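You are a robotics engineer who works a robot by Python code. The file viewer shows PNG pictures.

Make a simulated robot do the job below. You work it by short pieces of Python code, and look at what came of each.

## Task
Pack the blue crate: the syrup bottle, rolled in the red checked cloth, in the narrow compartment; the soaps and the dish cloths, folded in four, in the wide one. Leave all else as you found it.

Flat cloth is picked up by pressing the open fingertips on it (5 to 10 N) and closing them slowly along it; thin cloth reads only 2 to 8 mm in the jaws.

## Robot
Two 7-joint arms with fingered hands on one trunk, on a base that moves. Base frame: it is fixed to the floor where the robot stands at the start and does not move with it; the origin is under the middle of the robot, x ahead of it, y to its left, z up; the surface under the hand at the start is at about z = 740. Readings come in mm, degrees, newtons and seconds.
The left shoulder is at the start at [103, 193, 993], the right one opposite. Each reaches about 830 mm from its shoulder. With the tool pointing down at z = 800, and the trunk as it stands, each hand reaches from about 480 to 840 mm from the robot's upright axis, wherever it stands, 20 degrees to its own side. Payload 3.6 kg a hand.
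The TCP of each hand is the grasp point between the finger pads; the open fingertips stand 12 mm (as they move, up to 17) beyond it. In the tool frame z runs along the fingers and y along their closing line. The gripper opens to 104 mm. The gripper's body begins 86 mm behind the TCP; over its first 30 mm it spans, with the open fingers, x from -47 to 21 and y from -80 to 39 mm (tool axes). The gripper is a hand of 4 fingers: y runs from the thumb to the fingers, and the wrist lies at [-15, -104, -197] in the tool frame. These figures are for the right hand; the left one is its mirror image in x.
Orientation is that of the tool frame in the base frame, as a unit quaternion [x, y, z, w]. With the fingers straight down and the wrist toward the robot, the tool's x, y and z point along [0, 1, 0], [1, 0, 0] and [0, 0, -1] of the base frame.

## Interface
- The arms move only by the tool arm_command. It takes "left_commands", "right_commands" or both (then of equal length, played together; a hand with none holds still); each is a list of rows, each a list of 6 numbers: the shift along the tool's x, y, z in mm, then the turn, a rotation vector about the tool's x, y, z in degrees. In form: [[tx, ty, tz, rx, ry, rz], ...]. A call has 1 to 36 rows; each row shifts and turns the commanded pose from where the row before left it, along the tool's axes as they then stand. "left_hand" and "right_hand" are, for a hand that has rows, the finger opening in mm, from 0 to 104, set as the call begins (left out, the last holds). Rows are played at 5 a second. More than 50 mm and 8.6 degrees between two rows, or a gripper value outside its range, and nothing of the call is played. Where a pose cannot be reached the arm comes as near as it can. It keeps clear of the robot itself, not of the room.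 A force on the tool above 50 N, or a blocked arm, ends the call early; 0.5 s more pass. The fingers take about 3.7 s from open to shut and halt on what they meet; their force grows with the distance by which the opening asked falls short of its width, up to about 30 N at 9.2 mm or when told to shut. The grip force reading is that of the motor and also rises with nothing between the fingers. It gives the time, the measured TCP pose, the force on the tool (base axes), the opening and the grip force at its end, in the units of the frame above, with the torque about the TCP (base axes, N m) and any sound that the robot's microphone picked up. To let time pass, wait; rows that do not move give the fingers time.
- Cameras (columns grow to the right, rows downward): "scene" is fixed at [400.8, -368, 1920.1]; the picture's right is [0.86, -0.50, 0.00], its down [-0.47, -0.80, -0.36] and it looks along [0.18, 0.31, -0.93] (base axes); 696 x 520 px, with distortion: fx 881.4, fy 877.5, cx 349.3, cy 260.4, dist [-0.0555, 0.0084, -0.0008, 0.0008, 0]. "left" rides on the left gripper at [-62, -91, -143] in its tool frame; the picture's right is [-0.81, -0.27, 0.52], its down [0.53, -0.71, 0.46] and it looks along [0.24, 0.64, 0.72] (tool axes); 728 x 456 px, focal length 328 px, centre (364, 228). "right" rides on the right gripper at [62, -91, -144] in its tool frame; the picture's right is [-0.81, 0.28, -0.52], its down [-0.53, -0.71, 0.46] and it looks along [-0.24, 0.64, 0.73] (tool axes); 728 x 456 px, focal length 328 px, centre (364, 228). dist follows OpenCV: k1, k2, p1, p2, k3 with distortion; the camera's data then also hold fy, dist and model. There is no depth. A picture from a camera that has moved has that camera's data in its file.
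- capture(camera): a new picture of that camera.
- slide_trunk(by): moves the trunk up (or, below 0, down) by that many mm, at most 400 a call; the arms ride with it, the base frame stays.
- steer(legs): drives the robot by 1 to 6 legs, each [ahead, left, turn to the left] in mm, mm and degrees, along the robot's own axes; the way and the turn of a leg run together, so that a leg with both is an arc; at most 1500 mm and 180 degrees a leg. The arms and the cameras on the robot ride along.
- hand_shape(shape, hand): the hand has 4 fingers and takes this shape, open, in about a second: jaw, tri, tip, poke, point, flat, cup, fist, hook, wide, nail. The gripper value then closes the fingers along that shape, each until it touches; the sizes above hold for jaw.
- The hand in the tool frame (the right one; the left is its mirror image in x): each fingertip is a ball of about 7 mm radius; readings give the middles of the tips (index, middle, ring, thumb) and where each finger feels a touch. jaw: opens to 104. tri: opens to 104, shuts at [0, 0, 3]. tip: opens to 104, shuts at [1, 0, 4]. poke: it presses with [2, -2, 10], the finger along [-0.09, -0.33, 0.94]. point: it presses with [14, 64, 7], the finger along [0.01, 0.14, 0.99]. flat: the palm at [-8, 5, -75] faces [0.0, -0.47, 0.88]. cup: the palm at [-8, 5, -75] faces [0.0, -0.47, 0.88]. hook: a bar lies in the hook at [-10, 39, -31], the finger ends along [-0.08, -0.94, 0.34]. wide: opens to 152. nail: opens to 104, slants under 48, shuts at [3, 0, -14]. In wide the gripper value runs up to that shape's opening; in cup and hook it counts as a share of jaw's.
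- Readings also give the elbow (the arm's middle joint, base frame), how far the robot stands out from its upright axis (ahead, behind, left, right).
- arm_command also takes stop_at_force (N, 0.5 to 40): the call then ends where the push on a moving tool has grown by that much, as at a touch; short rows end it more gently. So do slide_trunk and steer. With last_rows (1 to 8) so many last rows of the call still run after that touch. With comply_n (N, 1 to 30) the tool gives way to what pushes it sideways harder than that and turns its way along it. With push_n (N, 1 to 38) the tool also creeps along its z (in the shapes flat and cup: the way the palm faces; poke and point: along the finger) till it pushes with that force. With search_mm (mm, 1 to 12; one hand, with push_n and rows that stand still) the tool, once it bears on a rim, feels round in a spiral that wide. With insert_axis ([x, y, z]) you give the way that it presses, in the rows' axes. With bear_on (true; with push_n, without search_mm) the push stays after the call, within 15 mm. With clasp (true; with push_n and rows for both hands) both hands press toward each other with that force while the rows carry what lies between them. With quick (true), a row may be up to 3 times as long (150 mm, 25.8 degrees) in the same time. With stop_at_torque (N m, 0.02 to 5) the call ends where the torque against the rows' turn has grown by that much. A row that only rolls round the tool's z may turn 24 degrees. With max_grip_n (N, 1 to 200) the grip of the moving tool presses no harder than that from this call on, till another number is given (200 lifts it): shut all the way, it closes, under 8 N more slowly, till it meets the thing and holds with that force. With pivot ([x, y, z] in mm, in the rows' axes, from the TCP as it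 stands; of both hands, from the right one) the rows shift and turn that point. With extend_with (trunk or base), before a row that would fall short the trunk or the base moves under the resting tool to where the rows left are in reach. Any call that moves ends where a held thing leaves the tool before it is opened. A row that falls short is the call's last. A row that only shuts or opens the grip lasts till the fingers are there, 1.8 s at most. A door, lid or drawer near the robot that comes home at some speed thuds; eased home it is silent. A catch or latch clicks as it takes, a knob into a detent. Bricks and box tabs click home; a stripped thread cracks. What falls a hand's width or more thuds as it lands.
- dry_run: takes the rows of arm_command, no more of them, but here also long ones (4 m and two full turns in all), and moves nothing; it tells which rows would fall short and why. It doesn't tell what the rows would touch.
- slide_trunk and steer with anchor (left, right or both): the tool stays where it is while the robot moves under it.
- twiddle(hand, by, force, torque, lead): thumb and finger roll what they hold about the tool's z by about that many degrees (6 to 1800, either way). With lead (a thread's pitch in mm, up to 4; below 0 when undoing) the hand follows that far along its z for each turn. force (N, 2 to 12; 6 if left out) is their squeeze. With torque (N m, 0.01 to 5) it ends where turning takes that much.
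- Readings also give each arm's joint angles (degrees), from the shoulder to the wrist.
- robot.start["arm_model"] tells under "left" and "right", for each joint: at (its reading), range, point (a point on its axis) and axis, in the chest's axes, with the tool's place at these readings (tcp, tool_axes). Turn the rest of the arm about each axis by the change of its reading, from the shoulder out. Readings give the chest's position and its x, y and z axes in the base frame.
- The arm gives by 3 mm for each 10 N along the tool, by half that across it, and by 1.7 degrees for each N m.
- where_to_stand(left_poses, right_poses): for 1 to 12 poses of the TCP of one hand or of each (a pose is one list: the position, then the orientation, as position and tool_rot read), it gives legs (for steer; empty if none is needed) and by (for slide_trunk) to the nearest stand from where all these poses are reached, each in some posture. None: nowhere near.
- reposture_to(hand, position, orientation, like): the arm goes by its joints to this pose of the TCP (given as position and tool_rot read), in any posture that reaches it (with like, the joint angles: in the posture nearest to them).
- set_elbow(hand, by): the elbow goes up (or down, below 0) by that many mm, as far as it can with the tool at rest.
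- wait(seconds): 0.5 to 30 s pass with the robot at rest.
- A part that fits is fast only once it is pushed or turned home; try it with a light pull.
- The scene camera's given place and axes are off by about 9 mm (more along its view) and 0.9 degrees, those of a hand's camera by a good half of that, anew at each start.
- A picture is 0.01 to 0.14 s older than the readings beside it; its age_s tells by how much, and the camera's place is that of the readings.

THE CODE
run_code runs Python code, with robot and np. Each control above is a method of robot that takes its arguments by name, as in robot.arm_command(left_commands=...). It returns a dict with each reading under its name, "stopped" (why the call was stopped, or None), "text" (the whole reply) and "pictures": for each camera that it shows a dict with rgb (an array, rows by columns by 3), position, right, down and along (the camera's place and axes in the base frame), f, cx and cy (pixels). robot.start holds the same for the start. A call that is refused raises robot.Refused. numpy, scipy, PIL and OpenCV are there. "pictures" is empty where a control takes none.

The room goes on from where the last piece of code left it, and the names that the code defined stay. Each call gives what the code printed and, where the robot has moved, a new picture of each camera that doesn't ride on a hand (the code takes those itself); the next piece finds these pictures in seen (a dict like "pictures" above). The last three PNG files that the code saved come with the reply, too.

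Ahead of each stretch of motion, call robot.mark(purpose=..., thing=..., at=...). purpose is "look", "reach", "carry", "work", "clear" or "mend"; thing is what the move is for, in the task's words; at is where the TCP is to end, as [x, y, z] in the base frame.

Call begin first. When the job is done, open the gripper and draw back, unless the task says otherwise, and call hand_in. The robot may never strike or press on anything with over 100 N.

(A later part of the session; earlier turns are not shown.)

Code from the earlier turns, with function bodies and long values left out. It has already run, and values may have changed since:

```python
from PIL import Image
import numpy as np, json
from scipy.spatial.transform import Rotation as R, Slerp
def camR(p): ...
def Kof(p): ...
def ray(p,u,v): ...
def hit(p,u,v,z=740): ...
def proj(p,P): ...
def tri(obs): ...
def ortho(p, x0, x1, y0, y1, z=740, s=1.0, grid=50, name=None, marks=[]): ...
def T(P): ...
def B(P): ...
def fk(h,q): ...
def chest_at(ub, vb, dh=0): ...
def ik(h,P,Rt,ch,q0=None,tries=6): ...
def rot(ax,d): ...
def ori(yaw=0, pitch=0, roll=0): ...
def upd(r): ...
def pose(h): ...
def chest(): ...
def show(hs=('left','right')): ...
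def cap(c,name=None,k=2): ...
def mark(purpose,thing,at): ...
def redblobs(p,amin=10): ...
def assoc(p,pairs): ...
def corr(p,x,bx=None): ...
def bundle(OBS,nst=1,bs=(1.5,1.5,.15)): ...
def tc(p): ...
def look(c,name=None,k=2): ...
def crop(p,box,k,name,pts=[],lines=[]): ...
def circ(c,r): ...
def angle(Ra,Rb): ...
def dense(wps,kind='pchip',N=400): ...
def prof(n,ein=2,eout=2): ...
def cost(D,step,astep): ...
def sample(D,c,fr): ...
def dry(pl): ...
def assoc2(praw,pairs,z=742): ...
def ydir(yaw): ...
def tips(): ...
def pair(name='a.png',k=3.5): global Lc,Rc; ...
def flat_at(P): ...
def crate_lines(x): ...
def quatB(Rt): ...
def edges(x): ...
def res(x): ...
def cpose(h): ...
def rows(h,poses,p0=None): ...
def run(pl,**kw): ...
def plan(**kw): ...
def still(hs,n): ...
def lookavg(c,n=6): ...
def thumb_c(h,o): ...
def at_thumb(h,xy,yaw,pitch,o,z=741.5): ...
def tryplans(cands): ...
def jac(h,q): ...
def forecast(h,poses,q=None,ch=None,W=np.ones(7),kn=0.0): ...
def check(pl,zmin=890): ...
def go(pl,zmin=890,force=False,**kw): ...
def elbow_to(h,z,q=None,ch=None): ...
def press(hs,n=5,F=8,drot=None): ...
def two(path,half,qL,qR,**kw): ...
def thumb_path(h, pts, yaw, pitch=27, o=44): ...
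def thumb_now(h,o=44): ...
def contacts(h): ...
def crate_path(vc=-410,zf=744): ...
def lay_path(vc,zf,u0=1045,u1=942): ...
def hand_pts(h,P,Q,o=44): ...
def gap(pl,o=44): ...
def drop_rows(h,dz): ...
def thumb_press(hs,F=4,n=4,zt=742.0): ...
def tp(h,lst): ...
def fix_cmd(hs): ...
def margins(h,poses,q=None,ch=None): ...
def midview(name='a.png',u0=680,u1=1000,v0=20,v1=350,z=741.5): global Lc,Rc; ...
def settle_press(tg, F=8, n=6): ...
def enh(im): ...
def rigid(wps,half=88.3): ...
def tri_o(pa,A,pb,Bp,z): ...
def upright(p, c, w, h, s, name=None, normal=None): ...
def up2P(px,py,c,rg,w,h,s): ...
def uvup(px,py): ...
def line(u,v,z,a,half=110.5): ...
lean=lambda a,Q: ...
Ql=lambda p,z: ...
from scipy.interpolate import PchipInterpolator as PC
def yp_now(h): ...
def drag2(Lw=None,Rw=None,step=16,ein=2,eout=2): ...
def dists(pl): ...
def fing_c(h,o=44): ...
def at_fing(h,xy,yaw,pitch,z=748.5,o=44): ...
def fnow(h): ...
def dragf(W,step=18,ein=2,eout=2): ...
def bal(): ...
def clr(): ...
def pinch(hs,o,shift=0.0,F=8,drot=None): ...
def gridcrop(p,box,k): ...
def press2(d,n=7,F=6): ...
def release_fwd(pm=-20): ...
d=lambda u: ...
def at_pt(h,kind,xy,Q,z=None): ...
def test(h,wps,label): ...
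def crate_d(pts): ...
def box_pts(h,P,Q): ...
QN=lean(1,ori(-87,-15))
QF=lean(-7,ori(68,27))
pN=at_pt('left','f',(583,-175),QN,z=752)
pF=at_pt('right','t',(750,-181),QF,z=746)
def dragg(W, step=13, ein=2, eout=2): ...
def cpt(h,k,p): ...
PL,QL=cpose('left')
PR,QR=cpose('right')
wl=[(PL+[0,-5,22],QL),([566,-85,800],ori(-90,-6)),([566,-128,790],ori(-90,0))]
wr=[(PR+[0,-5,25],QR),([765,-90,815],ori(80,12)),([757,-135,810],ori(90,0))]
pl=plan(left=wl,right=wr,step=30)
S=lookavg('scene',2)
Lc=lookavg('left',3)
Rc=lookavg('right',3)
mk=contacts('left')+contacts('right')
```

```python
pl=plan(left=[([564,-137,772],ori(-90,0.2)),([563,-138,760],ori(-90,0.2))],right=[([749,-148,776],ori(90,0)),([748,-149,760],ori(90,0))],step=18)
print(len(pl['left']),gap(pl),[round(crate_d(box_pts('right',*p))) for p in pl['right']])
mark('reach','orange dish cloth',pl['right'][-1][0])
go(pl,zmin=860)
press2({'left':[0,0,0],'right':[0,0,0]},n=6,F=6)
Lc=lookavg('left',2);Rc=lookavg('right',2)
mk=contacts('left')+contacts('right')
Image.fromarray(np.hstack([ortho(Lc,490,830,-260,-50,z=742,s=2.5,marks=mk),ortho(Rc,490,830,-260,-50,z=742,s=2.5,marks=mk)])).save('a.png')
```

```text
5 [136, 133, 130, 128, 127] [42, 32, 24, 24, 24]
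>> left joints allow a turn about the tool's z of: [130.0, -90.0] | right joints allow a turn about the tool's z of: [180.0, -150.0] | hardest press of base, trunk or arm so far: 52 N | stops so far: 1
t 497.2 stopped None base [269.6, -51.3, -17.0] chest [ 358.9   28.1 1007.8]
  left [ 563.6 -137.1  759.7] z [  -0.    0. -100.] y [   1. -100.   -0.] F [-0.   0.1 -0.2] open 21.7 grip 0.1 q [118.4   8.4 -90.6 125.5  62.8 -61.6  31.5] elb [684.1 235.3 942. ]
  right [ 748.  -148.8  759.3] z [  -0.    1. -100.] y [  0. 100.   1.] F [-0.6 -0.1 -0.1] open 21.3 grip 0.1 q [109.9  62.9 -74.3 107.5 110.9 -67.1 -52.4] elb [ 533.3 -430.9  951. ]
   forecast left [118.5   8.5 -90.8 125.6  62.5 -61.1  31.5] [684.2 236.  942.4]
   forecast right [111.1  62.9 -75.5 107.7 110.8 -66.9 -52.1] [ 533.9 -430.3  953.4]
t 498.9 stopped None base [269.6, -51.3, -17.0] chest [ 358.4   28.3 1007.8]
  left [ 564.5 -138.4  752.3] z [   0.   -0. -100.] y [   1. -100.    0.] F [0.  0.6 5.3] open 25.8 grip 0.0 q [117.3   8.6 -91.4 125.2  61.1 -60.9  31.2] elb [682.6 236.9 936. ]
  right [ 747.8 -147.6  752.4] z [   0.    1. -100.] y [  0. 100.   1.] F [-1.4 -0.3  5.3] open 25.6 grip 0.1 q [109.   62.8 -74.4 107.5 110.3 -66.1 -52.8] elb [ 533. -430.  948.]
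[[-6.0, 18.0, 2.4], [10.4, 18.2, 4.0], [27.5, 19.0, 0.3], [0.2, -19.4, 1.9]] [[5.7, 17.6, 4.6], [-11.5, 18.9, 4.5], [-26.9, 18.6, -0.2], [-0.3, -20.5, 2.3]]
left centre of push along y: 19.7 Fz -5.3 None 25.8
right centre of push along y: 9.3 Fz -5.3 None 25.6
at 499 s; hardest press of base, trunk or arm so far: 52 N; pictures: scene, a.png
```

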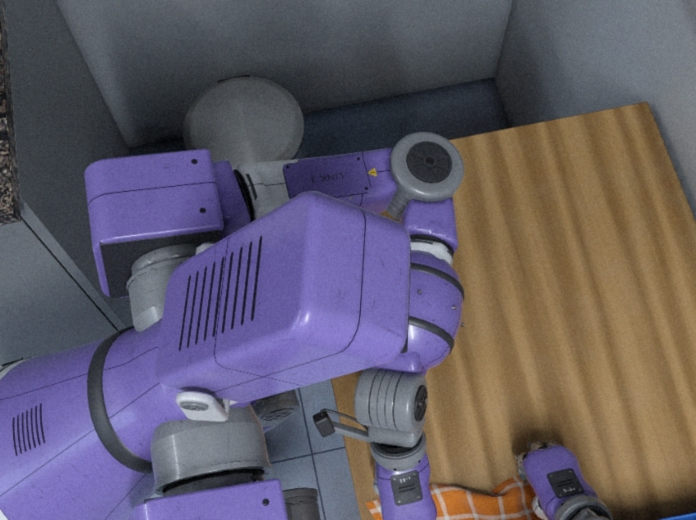

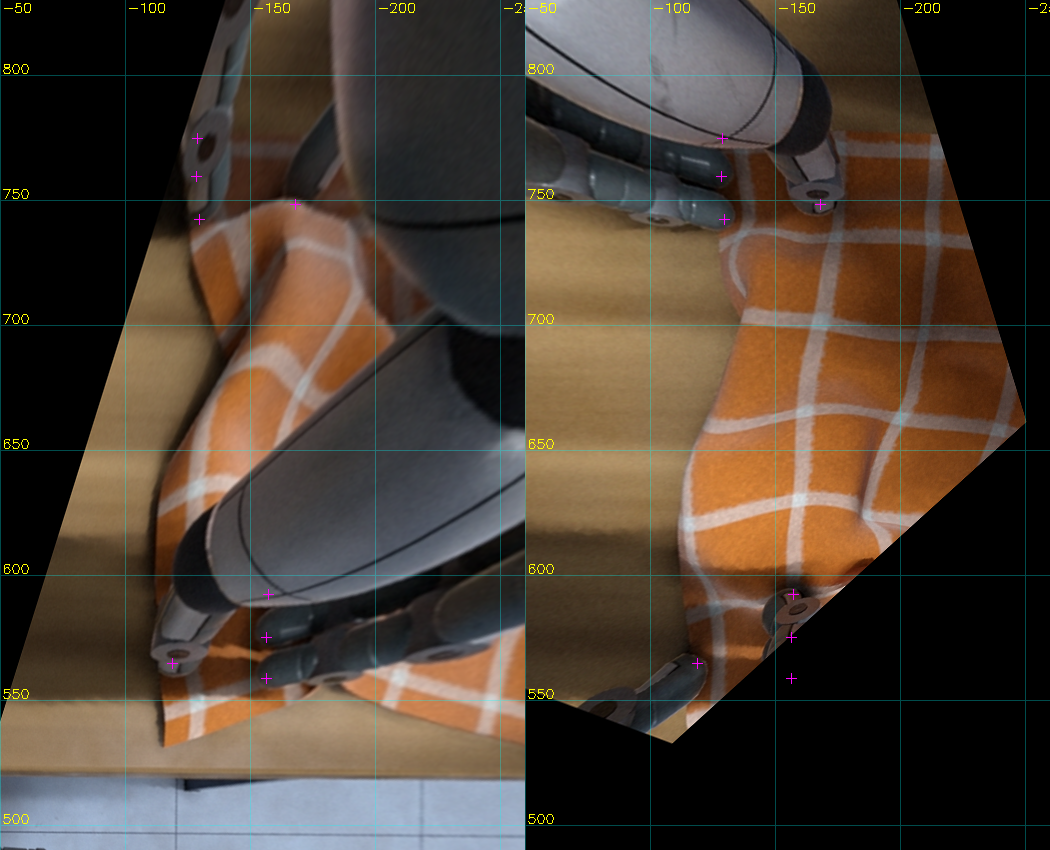

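```python
pinch(['left','right'],26,F=6.5,drot={'left':-0.7,'right':-0.3})
Lc=lookavg('left',2);Rc=lookavg('right',2)
Image.fromarray(np.hstack([Lc['rgb'],Rc['rgb']])).save('c.png')
Image.fromarray(np.vstack([np.hstack([crop(Lc,(300,220,480,350),4,None),crop(Rc,(260,220,440,390-40),4,None)])])).save('a.png')
```

```text
t 500.9 stopped None base [269.5, -51.4, -17.0] chest [ 358.4   28.2 1007.8]
  left [ 564.2 -138.2  753. ] z [  -0.   -2. -100.] y [   1. -100.    2.] F [ 0.  -0.1  4.8] open 0.0 grip 29.9 q [117.    9.1 -91.3 125.6  60.7 -60.5  31.3] elb [682.9 239.1 934. ]
  right [ 747.8 -149.   752.9] z [   0.    1. -100.] y [  0. 100.   1.] F [-1.  -0.8  5. ] open 0.0 grip 30.2 q [109.   62.9 -74.4 107.6 110.2 -66.3 -52.8] elb [ 532.  -430.2  948. ]
[[-7.1, 2.5, 4.6], [10.9, 1.9, 3.5], [27.5, -0.4, 0.0], [1.9, -7.1, 3.9]] [[7.2, 1.8, 3.8], [-11.0, 1.6, 3.7], [-27.6, 0.9, 0.1], [-1.2, -5.5, 2.3]]
at 501 s; hardest press of base, trunk or arm so far: 52 N; pictures: scene, c.png, a.png
```

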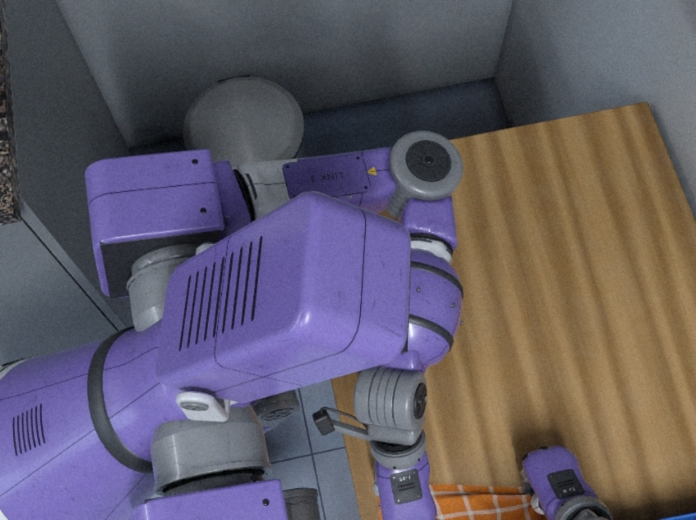

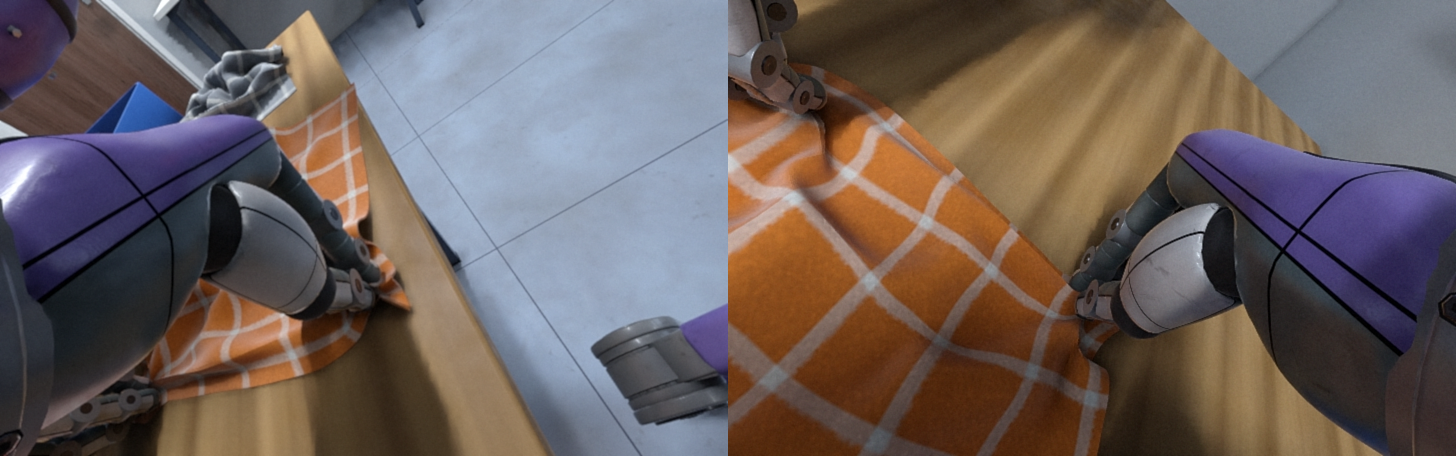

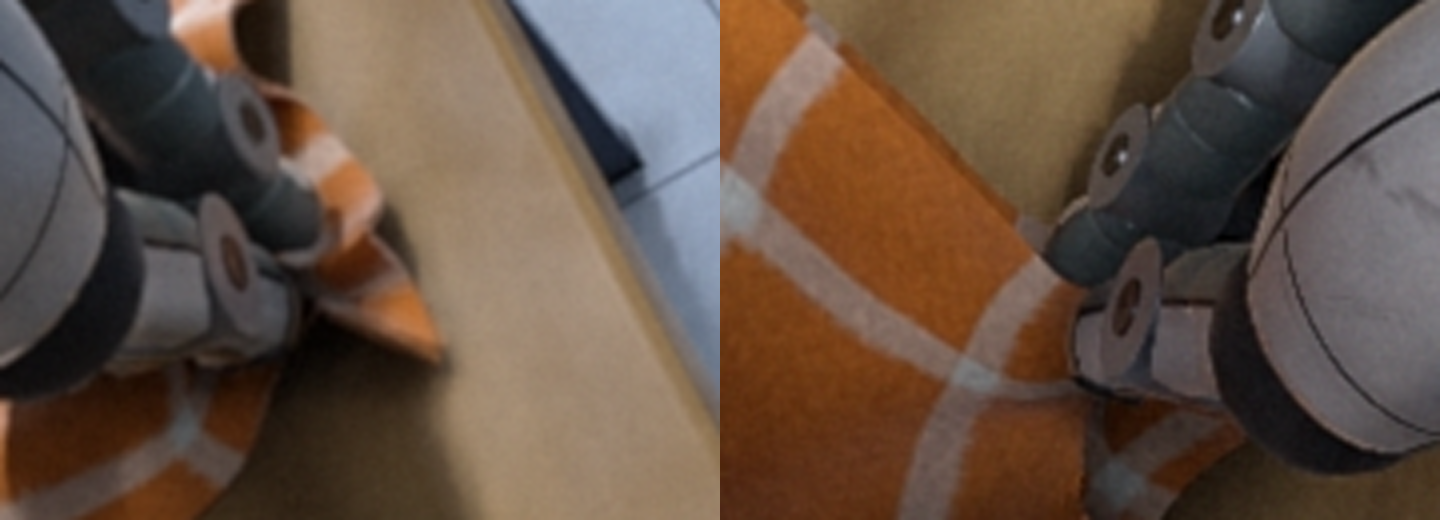

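```python
fix_cmd(['left','right'])
wl=[([566,-134,775],ori(-90,1)),([590,-105,845],ori(-90,5))]
wr=[([750,-143,775],ori(90,1)),([776,-108,845],ori(89,5))]
pl=plan(left=wl,right=wr,step=25); print(len(pl['left']),gap(pl))
wl2=[([660,-80,935],ori(-90,12)),([728,-72,998],ori(-88,18))]
wr2=[([847,-80,935],ori(87,12)),([916,-72,998],ori(85,18))]
wl3=[([730,-50,955],ori(-88,15)),([731,50,850],ori(-88,10)),([731,135,780],ori(-88,5)),([731,170,762],ori(-88,3))]
wr3=[([918,-50,955],ori(85,15)),([919,50,850],ori(82,12)),([919,135,780],ori(80,10)),([919,170,762],ori(80,10))]
p2=plan(left=wl2+wl3,right=wr2+wr3,step=40,start={h:pl[h][-1] for h in pl})
for h in pl:
    Fq=forecast(h,pl[h]+p2[h])
    for f in Fq[len(pl[h])-1::2]: print(h,f[0].round(),f[1].round())
print(robot.dry_run(left_commands=rows('left',wl+wl2+wl3),right_commands=rows('right',wr+wr2+wr3))['text'][:300])
mark('work','orange dish cloth',pl['right'][-1][0])
go(pl,zmin=860)
Lc=lookavg('left',2);Rc=lookavg('right',2)
Image.fromarray(np.hstack([Lc['rgb'],Rc['rgb']])).save('c.png')
```

```text
7 [127, 127, 127, 128, 129, 130, 130]
left [125.  19. -79. 129.  78. -61.  24.] [680. 291. 982.]
left [126.  22. -75. 127.  85. -60.  18.] [675. 312. 992.]
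left [128.  26. -67. 119.  97. -61.   5.] [ 667.  334. 1004.]
left [129.  26. -62. 106. 104. -63.  -6.] [ 668.  332. 1013.]
left [124.  32. -64. 109. 103. -63. -11.] [656. 361. 987.]
left [117.  41. -65. 114. 103. -63. -18.] [626. 405. 958.]
left [110.  50. -65. 116. 104. -63. -27.] [589. 443. 939.]
left [105.  59. -66. 116. 105. -63. -38.] [552. 472. 932.]
left [103.  63. -67. 114. 106. -64. -44.] [533. 484. 933.]
right [118.  56. -70. 102. 116. -72. -45.] [ 569. -408.  971.]
right [121.  51. -68.  96. 118. -74. -45.] [ 587. -393.  979.]
right [127.  42. -66.  80. 121. -79. -47.] [ 621. -356. 1001.]
right [133.  31. -65.  55. 123. -86. -55.] [ 651. -303. 1032.]
right [130.  27. -67.  55. 120. -80. -55.] [ 662. -285. 1014.]
right [125.  24. -71.  61. 116. -71. -51.] [ 669. -268.  988.]
right [121.  18. -74.  60. 111. -62. -47.] [ 677. -234.  967.]
right [118.   8. -78.  53. 107. -56. -45.] [ 682. -182.  949.]
right [117.   1. -78.  46. 107. -55. -47.] [ 681. -145.  943.]
every row is in reach
left fingertips at the last pose, as now bent (base frame): [[742.0, -49.0, 760.0], [759.0, -56.0, 759.0], [776.0, -58.0, 763.0], [754.0, -45.0, 760.0]]
right fingertips at the last pose, as now bent (base frame): [[924.0, -101.0, 759.0], [939.0, -109.0, 758.0], [953.0, -118.0,
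>> left joints allow a turn about the tool's z of: [200.0, -50.0] | right joints allow a turn about the tool's z of: [220.0, -140.0] | hardest press of base, trunk or arm so far: 52 N | stops so far: 1
t 503.3 stopped None base [269.6, -51.3, -17.0] chest [ 358.9   28.1 1007.7]
  left [ 590.1 -104.6  845.3] z [   0.   -8. -100.] y [  -0. -100.    8.] F [-0.2  0.2 -0.5] open 0.0 grip 29.8 q [124.   18.2 -78.3 129.3  77.7 -61.8  23.7] elb [681.  289.8 979. ]
  right [ 776.3 -108.1  845. ] z [   0.    9. -100.] y [  2. 100.   9.] F [-0.6  0.  -0.1] open 0.0 grip 29.9 q [116.7  55.3 -67.9 102.2 115.3 -73.  -44.9] elb [ 569.9 -407.2  966. ]
   forecast left [124.6  18.6 -79.1 129.4  77.5 -60.6  24.1] [680.3 291.2 982.2]
   forecast right [118.1  55.6 -69.9 102.2 116.1 -72.2 -45.5] [ 569.2 -407.5  970.7]
at 504 s; hardest press of base, trunk or arm so far: 52 N; pictures: scene, c.png
```

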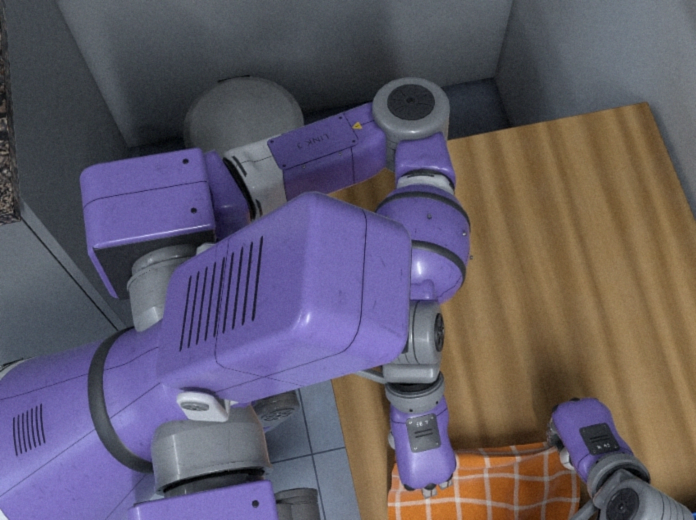

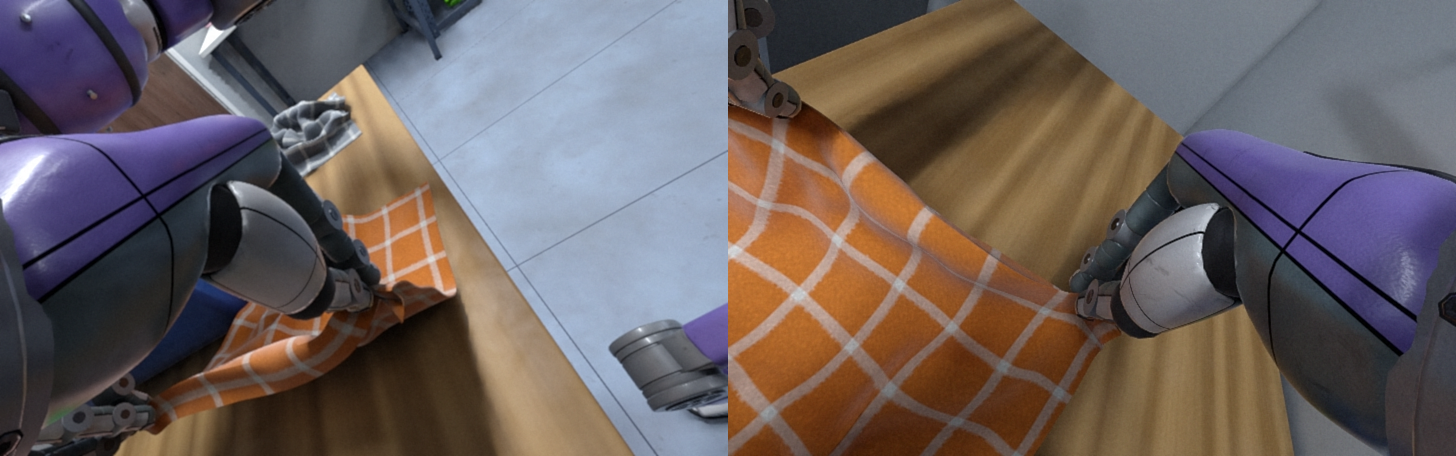

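```python
wl2=[([655,-82,935],ori(-90,8)),([725,-72,1000],ori(-89,10))]
wr2=[([845,-82,935],ori(88,12)),([917,-72,1000],ori(86,18))]
pl=plan(left=wl2,right=wr2,step=32); print(len(pl['left']),gap(pl))
mark('work','orange dish cloth',pl['right'][-1][0])
go(pl,zmin=860)
robot.wait(seconds=0.5) if False else None
S=lookavg('scene',1);Lc=lookavg('left',1);Rc=lookavg('right',1)
Image.fromarray(np.hstack([Lc['rgb'],Rc['rgb']])).save('c.png')
```

```text
9 [131, 133, 136, 138, 141, 143, 144, 143, 143]
>> left joints allow a turn about the tool's z of: [100.0, -170.0] | right joints allow a turn about the tool's z of: [180.0, -10.0] | hardest press of base, trunk or arm so far: 52 N | stops so far: 1
t 505.9 stopped None base [269.6, -51.3, -17.0] chest [ 359.2   28.1 1006.6]
  left [ 724.6  -72.3 1000.2] z [ -0. -17. -99.] y [  2. -99.  17.] F [-0.4  0.2 -0.8] open 0.0 grip 29.7 q [133.6  21.5 -62.4  99.1 106.4 -71.6  -6.5] elb [ 673.9  309.6 1036. ]
  right [916.9 -71.7 999.6] z [  2.  31. -95.] y [ 7. 95. 31.] F [-0.8  0.3  0.2] open 0.0 grip 30.3 q [134.7  26.8 -63.5  46.3 123.3 -88.8 -57.8] elb [ 659.7 -283.5 1040. ]
   forecast left [133.2  21.6 -62.2  99.3 106.  -71.6  -6.7] [ 673.4  309.8 1035.1]
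   forecast right [134.4  26.7 -62.9  46.5 122.5 -88.9 -57.7] [ 660.  -283.1 1040.3]
at 506 s; hardest press of base, trunk or arm so far: 52 N; pictures: scene, c.png
```

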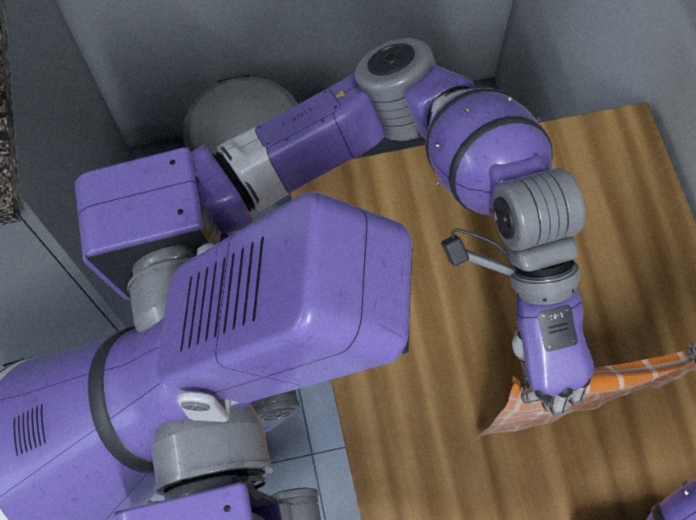

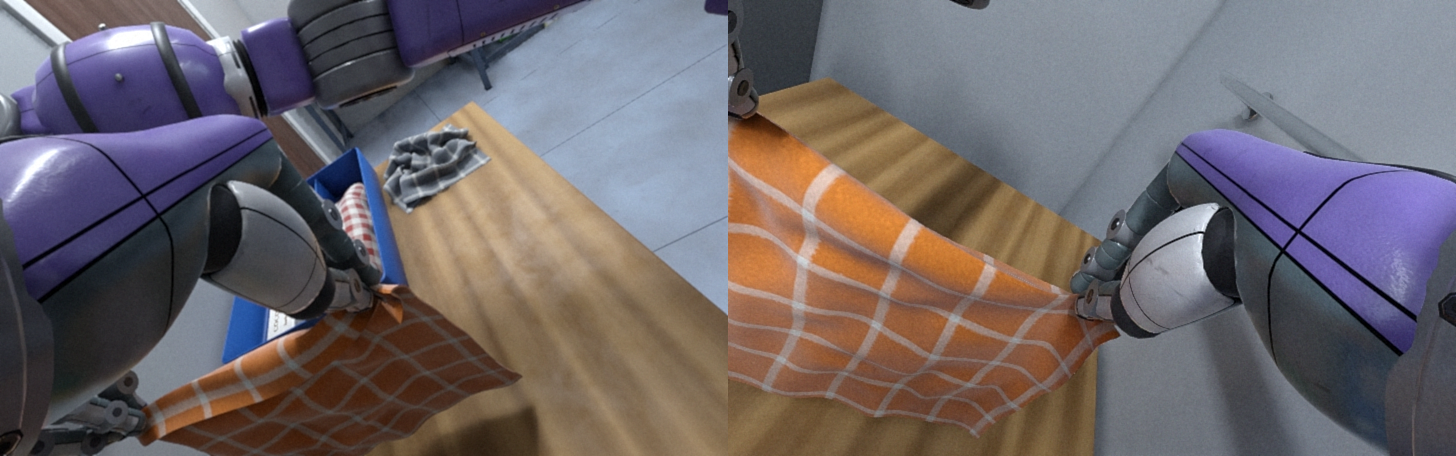

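```python
wl3=[([726,-52,955],ori(-89,8)),([727,50,858],ori(-89,0)),([728,140,802],ori(-89,-8)),([728,178,790],ori(-89,-13)),([728,172,770],ori(-89,-15)),([728,165,759],ori(-89,-15))]
wr3=[([918,-52,955],ori(86,16)),([919,50,858],ori(84,15)),([920,140,802],ori(83,16)),([920,178,790],ori(83,17)),([920,172,770],ori(83,18)),([920,165,759],ori(83,18))]
pl=plan(left=wl3,right=wr3,step=27); print(len(pl['left']),gap(pl),[round(np.linalg.norm(a[0]-b[0])) for a,b in zip(pl['left'],pl['right'])])
mark('work','orange dish cloth',pl['right'][-1][0])
go(pl,zmin=860)
S=lookavg('scene',2);Lc=lookavg('left',2);Rc=lookavg('right',2)
Image.fromarray(np.hstack([Lc['rgb'],Rc['rgb']])).save('c.png')
ortho(S,650,1020,-130,250,z=742,s=2.5,name='b.png');
```

```text
16 [143, 143, 141, 139, 136, 133, 130, 127, 124, 121, 119, 117, 114, 112, 111, 111] [192, 192, 192, 192, 192, 192, 192, 192, 192, 192, 192, 192, 192, 192, 192, 192]
>> left joints allow a turn about the tool's z of: [160.0, -170.0] | right joints allow a turn about the tool's z of: [20.0, -10.0] | hardest press of base, trunk or arm so far: 52 N | stops so far: 1
t 510.1 stopped None base [269.6, -51.3, -17.0] chest [ 358.9   28.1 1007.8]
  left [727.8 165.7 760.3] z [ -1.  26. -97.] y [  2. -97. -26.] F [-0.  -0.2  0.7] open 0.0 grip 30.1 q [112.4  53.3 -74.  116.2  93.2 -77.6 -28. ] elb [579.8 453.3 946. ]
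  right [919.2 165.7 759.3] z [  4.  31. -95.] y [12. 94. 31.] F [-0.5 -0.1  0.7] open 0.0 grip 30.1 q [112.1   4.2 -71.4  47.7 110.1 -54.  -56.7] elb [ 676.7 -161.2  918. ]
   forecast left [113.3  53.5 -75.1 116.3  93.5 -76.9 -28. ] [580.5 453.5 947.7]
   forecast right [112.8   4.2 -72.5  47.4 111.2 -53.9 -57.2] [ 678.1 -161.5  919.5]
at 510 s; hardest press of base, trunk or arm so far: 52 N; pictures: scene, c.png, b.png
```

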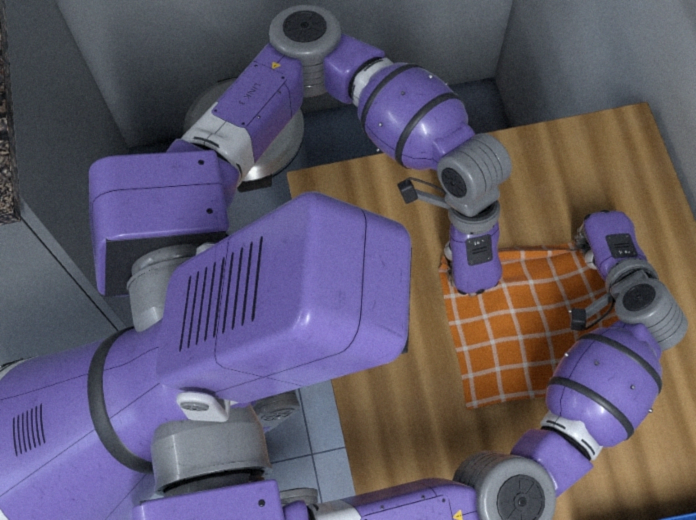

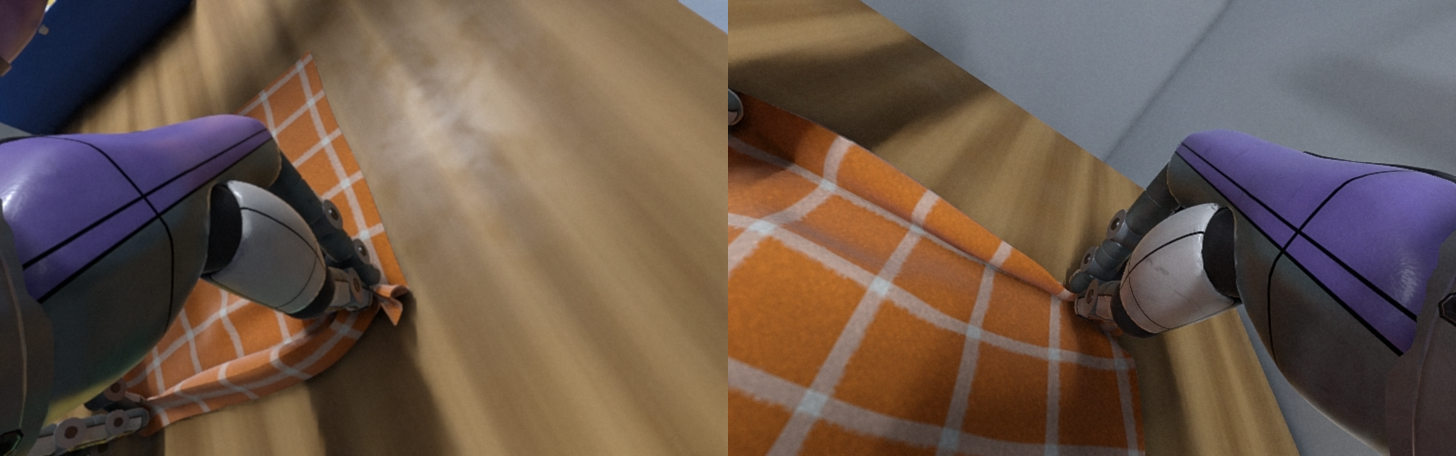

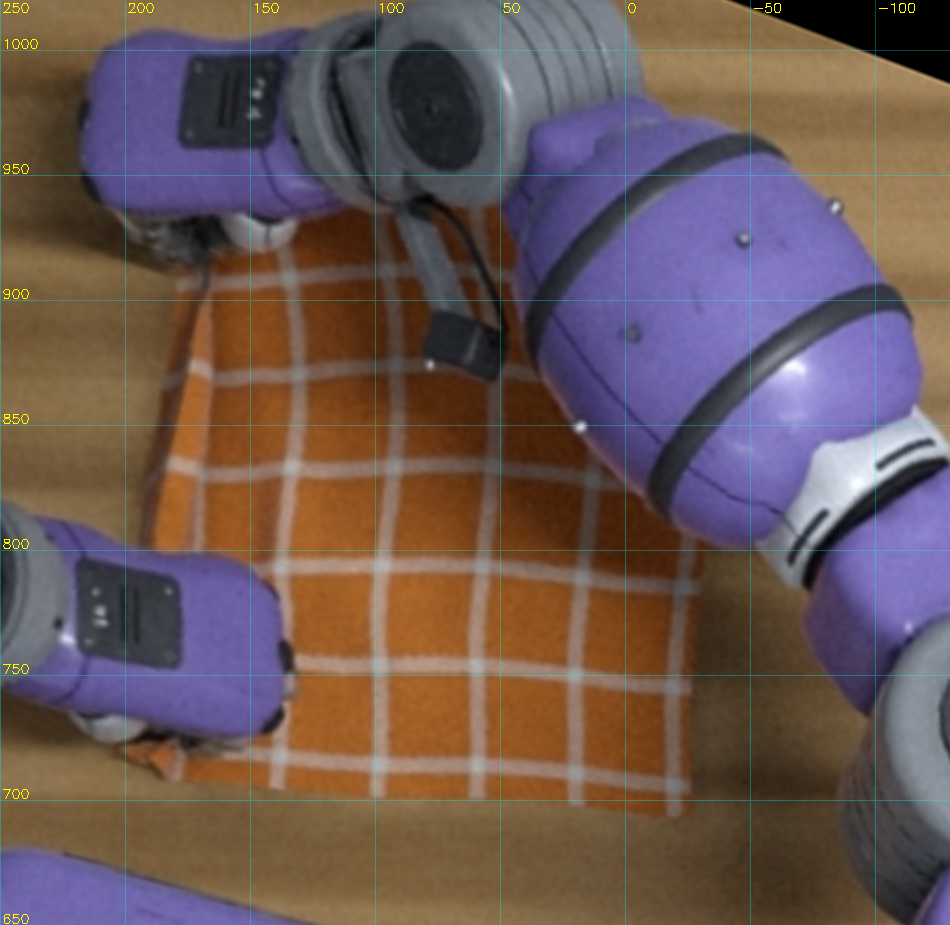

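```python
wl=[([728,167,763],ori(-89,-13)),([728,168,772],ori(-89,-10)),([730,150,795],ori(-89,-4)),([733,108,785],ori(-89,0)),([733,101,768],ori(-89,0.5))]
wr=[([920,167,763],ori(83,15)),([920,168,772],ori(84,11)),([921,150,795],ori(86,5)),([922,106,785],ori(89,0)),([922,99,768],ori(90,0.2))]
pl=plan(left=wl,right=wr,n=13,ein=5); print([np.round(x[0]) for x in pl['left']])
mark('reach','orange dish cloth',pl['right'][-1][0])
go(pl,zmin=860,lh=28,rh=28)
S=lookavg('scene',2); ortho(S,650,1020,-130,250,z=742,s=2.5,name='b.png')
midview('a.png',670,1000,-60,260); tips()
```

```text
[array([728., 166., 760.]), array([728., 166., 761.]), array([728., 167., 764.]), array([728., 168., 769.]), array([728., 167., 776.]), array([729., 162., 787.]), array([730., 152., 795.]), array([731., 139., 794.]), array([732., 127., 792.]), array([733., 114., 788.]), array([733., 105., 780.]), array([733., 102., 772.]), array([733., 101., 768.])]
>> left joints allow a turn about the tool's z of: [160.0, -170.0] | right joints allow a turn about the tool's z of: [140.0, 0.0] | hardest press of base, trunk or arm so far: 52 N | stops so far: 1
t 513.0 stopped None base [269.6, -51.3, -17.0] chest [ 359.2   28.  1006.6]
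  left [732.8 101.5 768.8] z [  -0.   -0. -100.] y [   2. -100.    0.] F [-0.1 -0.1 -0.1] open 29.8 grip 0.1 q [108.5  51.  -71.1 115.   98.2 -65.4 -30. ] elb [585.6 444.6 930. ]
  right [921.8  99.  767.7] z [   0.    0. -100.] y [  0. 100.   0.] F [-0.8  0.2 -0.1] open 28.7 grip 0.1 q [121.5   2.2 -78.7  38.8 108.5 -70.8 -59.6] elb [ 684.9 -150.3  963. ]
   forecast left [107.7  51.  -70.6 115.   97.9 -65.1 -30.3] [584.3 444.7 928.4]
   forecast right [121.    1.8 -77.5  38.1 107.5 -71.3 -59.9] [ 684.7 -147.8  962.8]
left mid [734.  101.9 764.9]
right mid [923.4  98.6 764.6]
[[-5.1, 20.7, 4.6], [10.1, 21.1, 4.2], [27.1, 21.3, -0.1], [-0.2, -21.6, 3.3]] [[6.2, 21.0, 3.1], [-11.8, 20.8, 3.9], [-27.6, 21.8, 0.2], [-0.4, -21.8, 2.7]]
at 513 s; hardest press of base, trunk or arm so far: 52 N; pictures: scene, b.png, a.png
```

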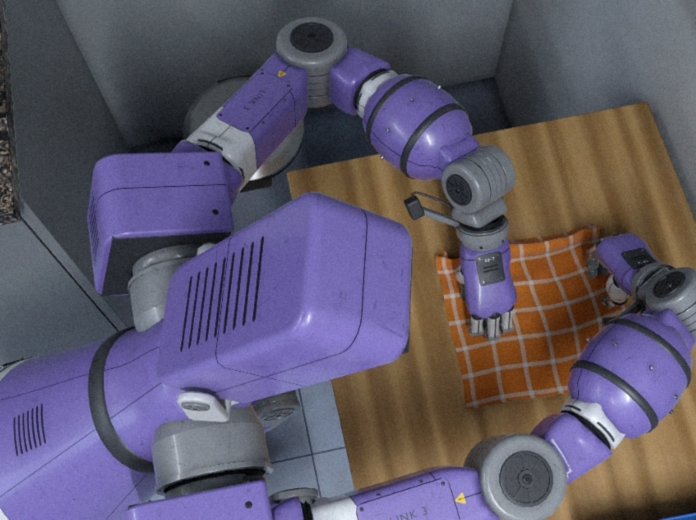

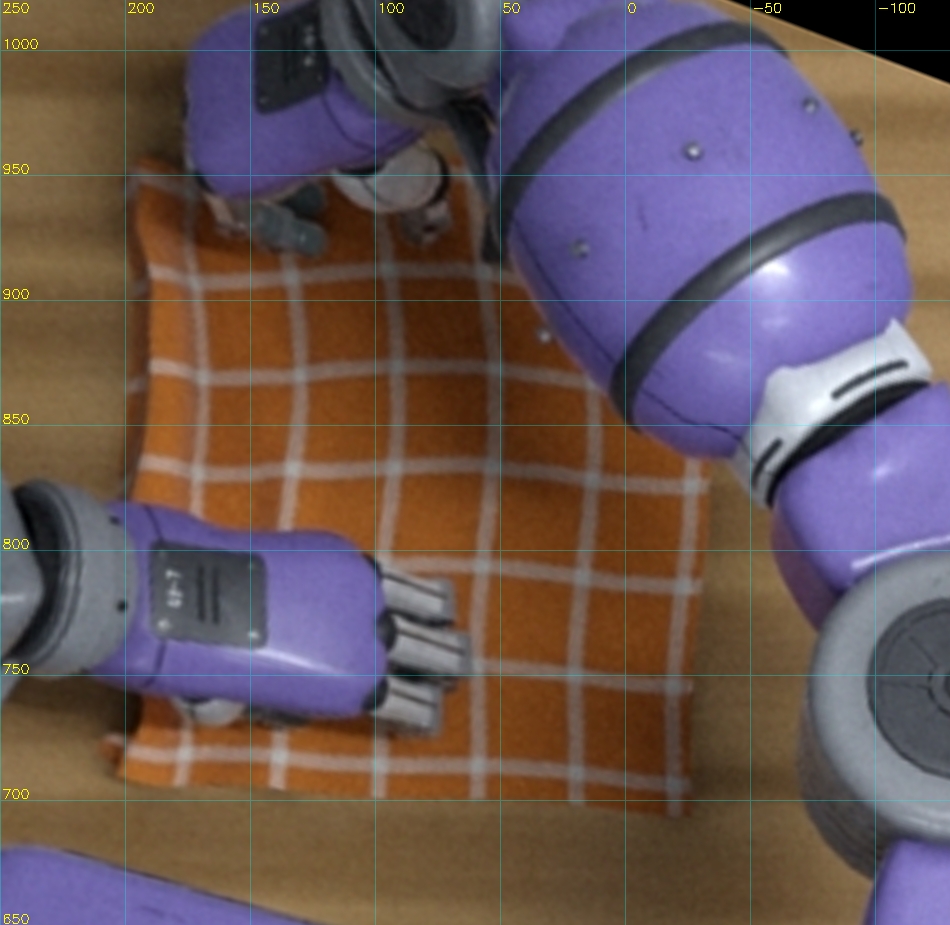

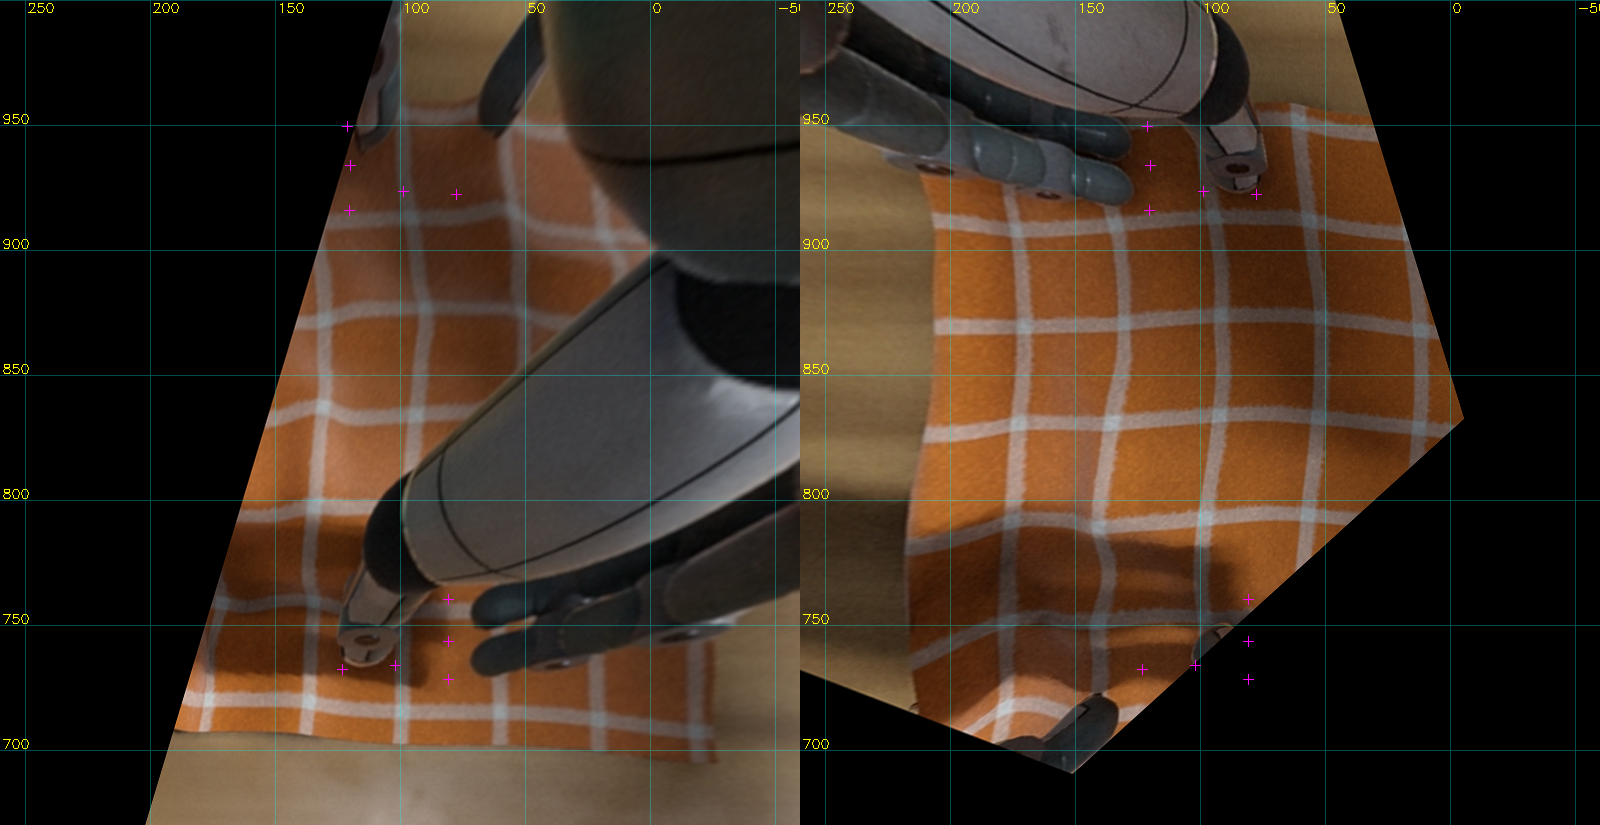

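```python
mark('work','orange dish cloth',[922,98,752])
press2({'left':[0,-1,4,-0.3],'right':[0,-1,3,0.1]},n=7,F=6);
```

```text
t 514.9 stopped None base [269.6, -51.3, -17.0] chest [ 358.2   28.  1006.8]
  left [733.3 102.6 752.1] z [  -0.   -1. -100.] y [   2. -100.    1.] F [-0.2  0.9  7.4] open 28.3 grip 6.1 q [106.1  51.2 -71.5 114.3  97.  -63.6 -31.8] elb [582.1 445.7 921. ]
  right [921.6  98.4 752.4] z [   0.    0. -100.] y [  0. 100.   0.] F [-0.9 -0.6  7.4] open 29.1 grip 0.1 q [119.9   1.9 -78.5  38.  107.7 -69.8 -60.7] elb [ 684.3 -148.4  955. ]
[[-5.8, 19.3, 4.0], [10.1, 21.1, 4.2], [27.0, 17.8, -0.2], [0.5, -20.9, 3.1]] [[6.2, 21.0, 3.1], [-11.8, 20.8, 3.9], [-27.6, 21.8, 0.2], [-0.4, -21.8, 2.7]]
left centre of push along y: -13.7 Fz -7.4 [None, None, None, [-4.1, -24.0, 12.0]] 28.3
right centre of push along y: -13.6 Fz -7.4 None 29.1
at 515 s; hardest press of base, trunk or arm so far: 52 N; pictures: scene
```

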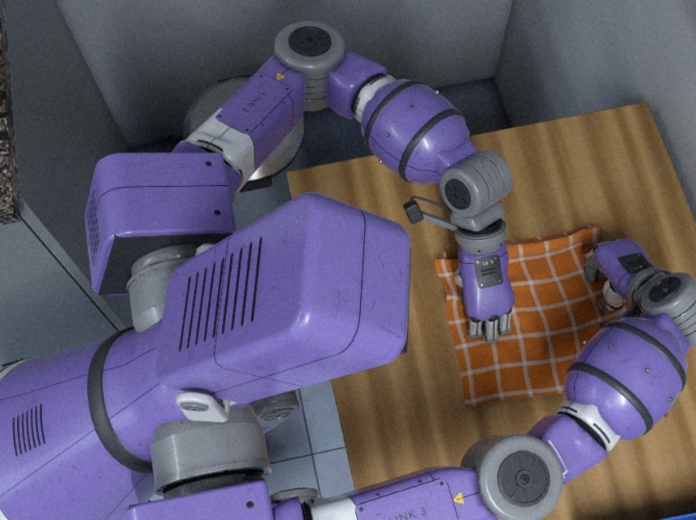

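```python
pinch(['left','right'],28,F=6,drot={'left':0.5,'right':0.5})
S=lookavg('scene',2);Lc=lookavg('left',2);Rc=lookavg('right',2)
Image.fromarray(np.hstack([Lc['rgb'],Rc['rgb']])).save('c.png')
ortho(S,650,1020,-130,250,z=742,s=2.5,name='b.png');
```

```text
t 517.5 stopped None base [269.6, -51.4, -17.0] chest [ 358.5   27.9 1006.7]
  left [733.8 101.8 752.3] z [   0.   -1. -100.] y [   2. -100.    1.] F [ 0.8 -1.2  6.9] open 3.2 grip 30.1 q [106.3  51.1 -71.5 114.6  96.6 -63.7 -31.5] elb [582.4 444.7 922. ]
  right [921.4  98.7 752.7] z [   0.   -1. -100.] y [  0. 100.  -1.] F [-0.9 -0.4  5.2] open 0.0 grip 29.7 q [120.1   1.7 -78.6  38.  107.5 -70.  -60.3] elb [ 684.  -147.5  955. ]
[[-6.9, 8.8, 4.0], [10.9, 4.5, 1.2], [26.4, 2.6, 0.2], [-2.2, -4.1, -0.1]] [[7.0, 4.8, 5.2], [-12.0, -0.8, 2.4], [-26.7, -0.2, 1.3], [0.7, -7.5, 3.6]]
at 517 s; hardest press of base, trunk or arm so far: 52 N; pictures: scene, c.png, b.png
```

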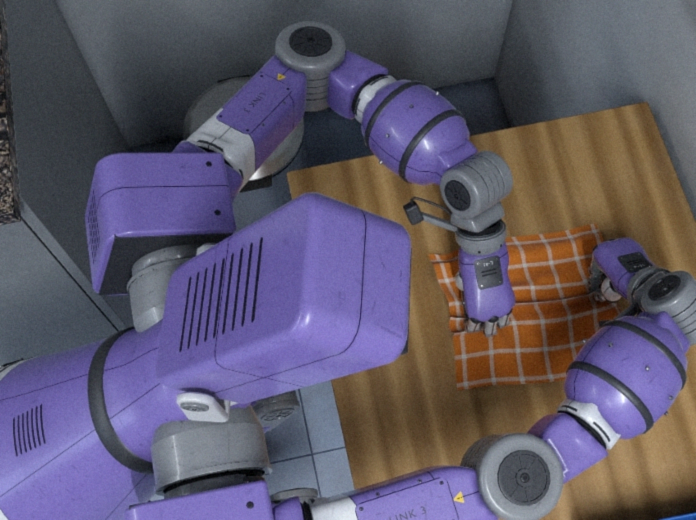

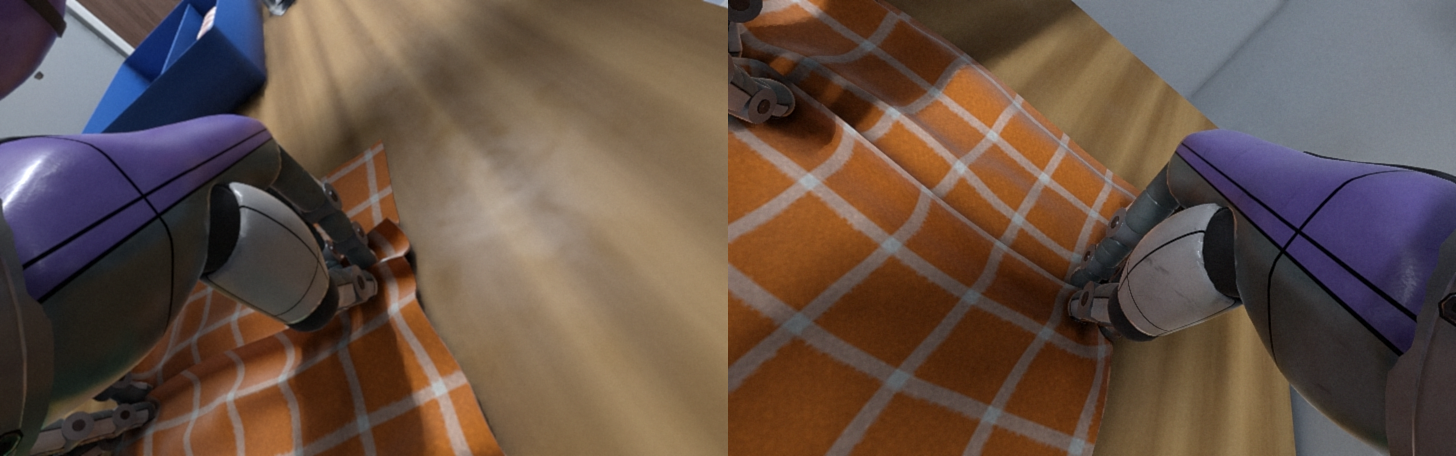

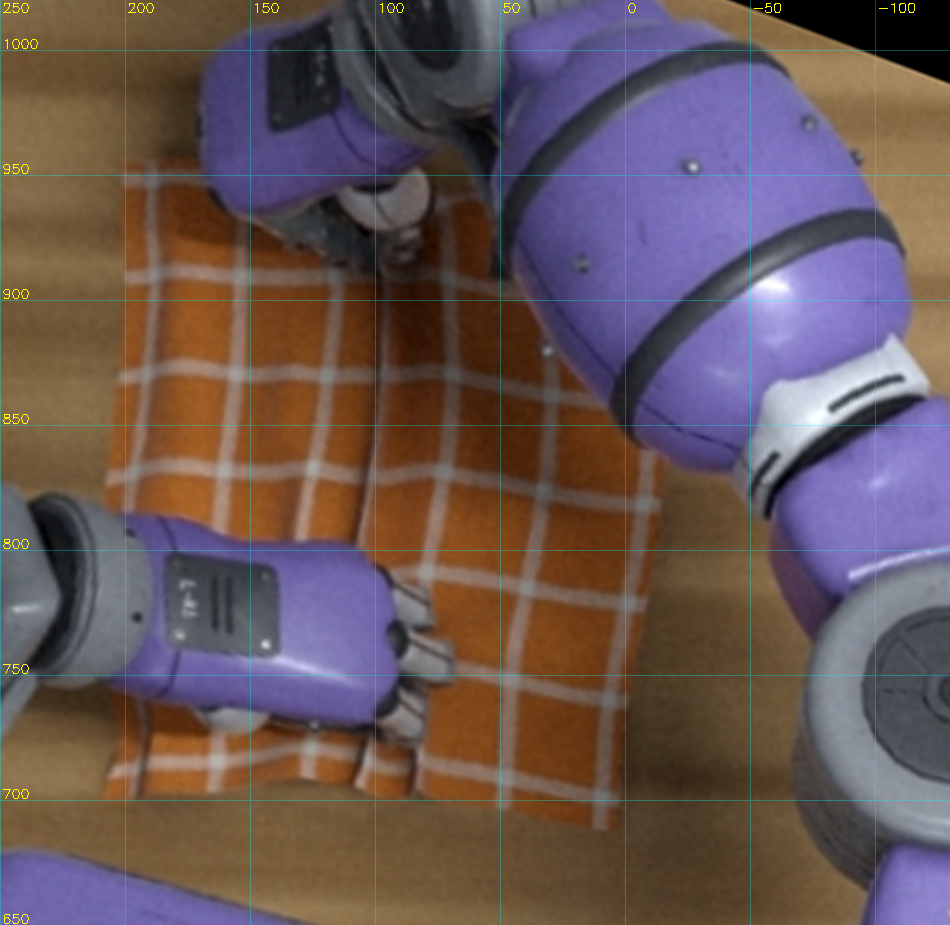

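```python
fix_cmd(['left','right'])
wl=[([734.5,101,790],ori(-89,0.5)),([735.5,100,880],ori(-90,0))]
wr=[([921,98.5,790],ori(90,0)),([920,100,880],ori(89,2))]
pl=plan(left=wl,right=wr,step=22); print(len(pl['left']))
go(pl,zmin=860)
S=lookavg('scene',1);Lc=lookavg('left',2);Rc=lookavg('right',2)
Image.fromarray(np.hstack([Lc['rgb'],Rc['rgb']])).save('c.png')
```

```text
8
>> left joints allow a turn about the tool's z of: [150.0, -190.0] | right joints allow a turn about the tool's z of: [140.0, 0.0] | hardest press of base, trunk or arm so far: 52 N | stops so far: 1
t 519.7 stopped None base [269.6, -51.3, -17.0] chest [ 359.1   28.1 1007.2]
  left [735.6  99.6 878.8] z [  -0.    1. -100.] y [   0. -100.   -1.] F [-0.   0.1 -0.4] open 1.7 grip 30.3 q [120.3  47.7 -64.4 112.1 108.1 -77.1 -24.9] elb [606.2 432.1 976. ]
  right [920.2 100.1 879. ] z [  -1.    3. -100.] y [  1. 100.   3.] F [-0.9  0.1 -0.1] open 0.0 grip 30.2 q [130.6   1.4 -72.4  37.  108.9 -79.8 -54.5] elb [ 685.6 -145.9 1017. ]
   forecast left [120.6  48.  -64.6 112.  108.6 -76.7 -25.3] [604.6 433.3 976.5]
   forecast right [131.3   2.2 -74.9  38.3 111.1 -78.3 -53.8] [ 685.1 -150.6 1019.2]
at 520 s; hardest press of base, trunk or arm so far: 52 N; pictures: scene, c.png
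```

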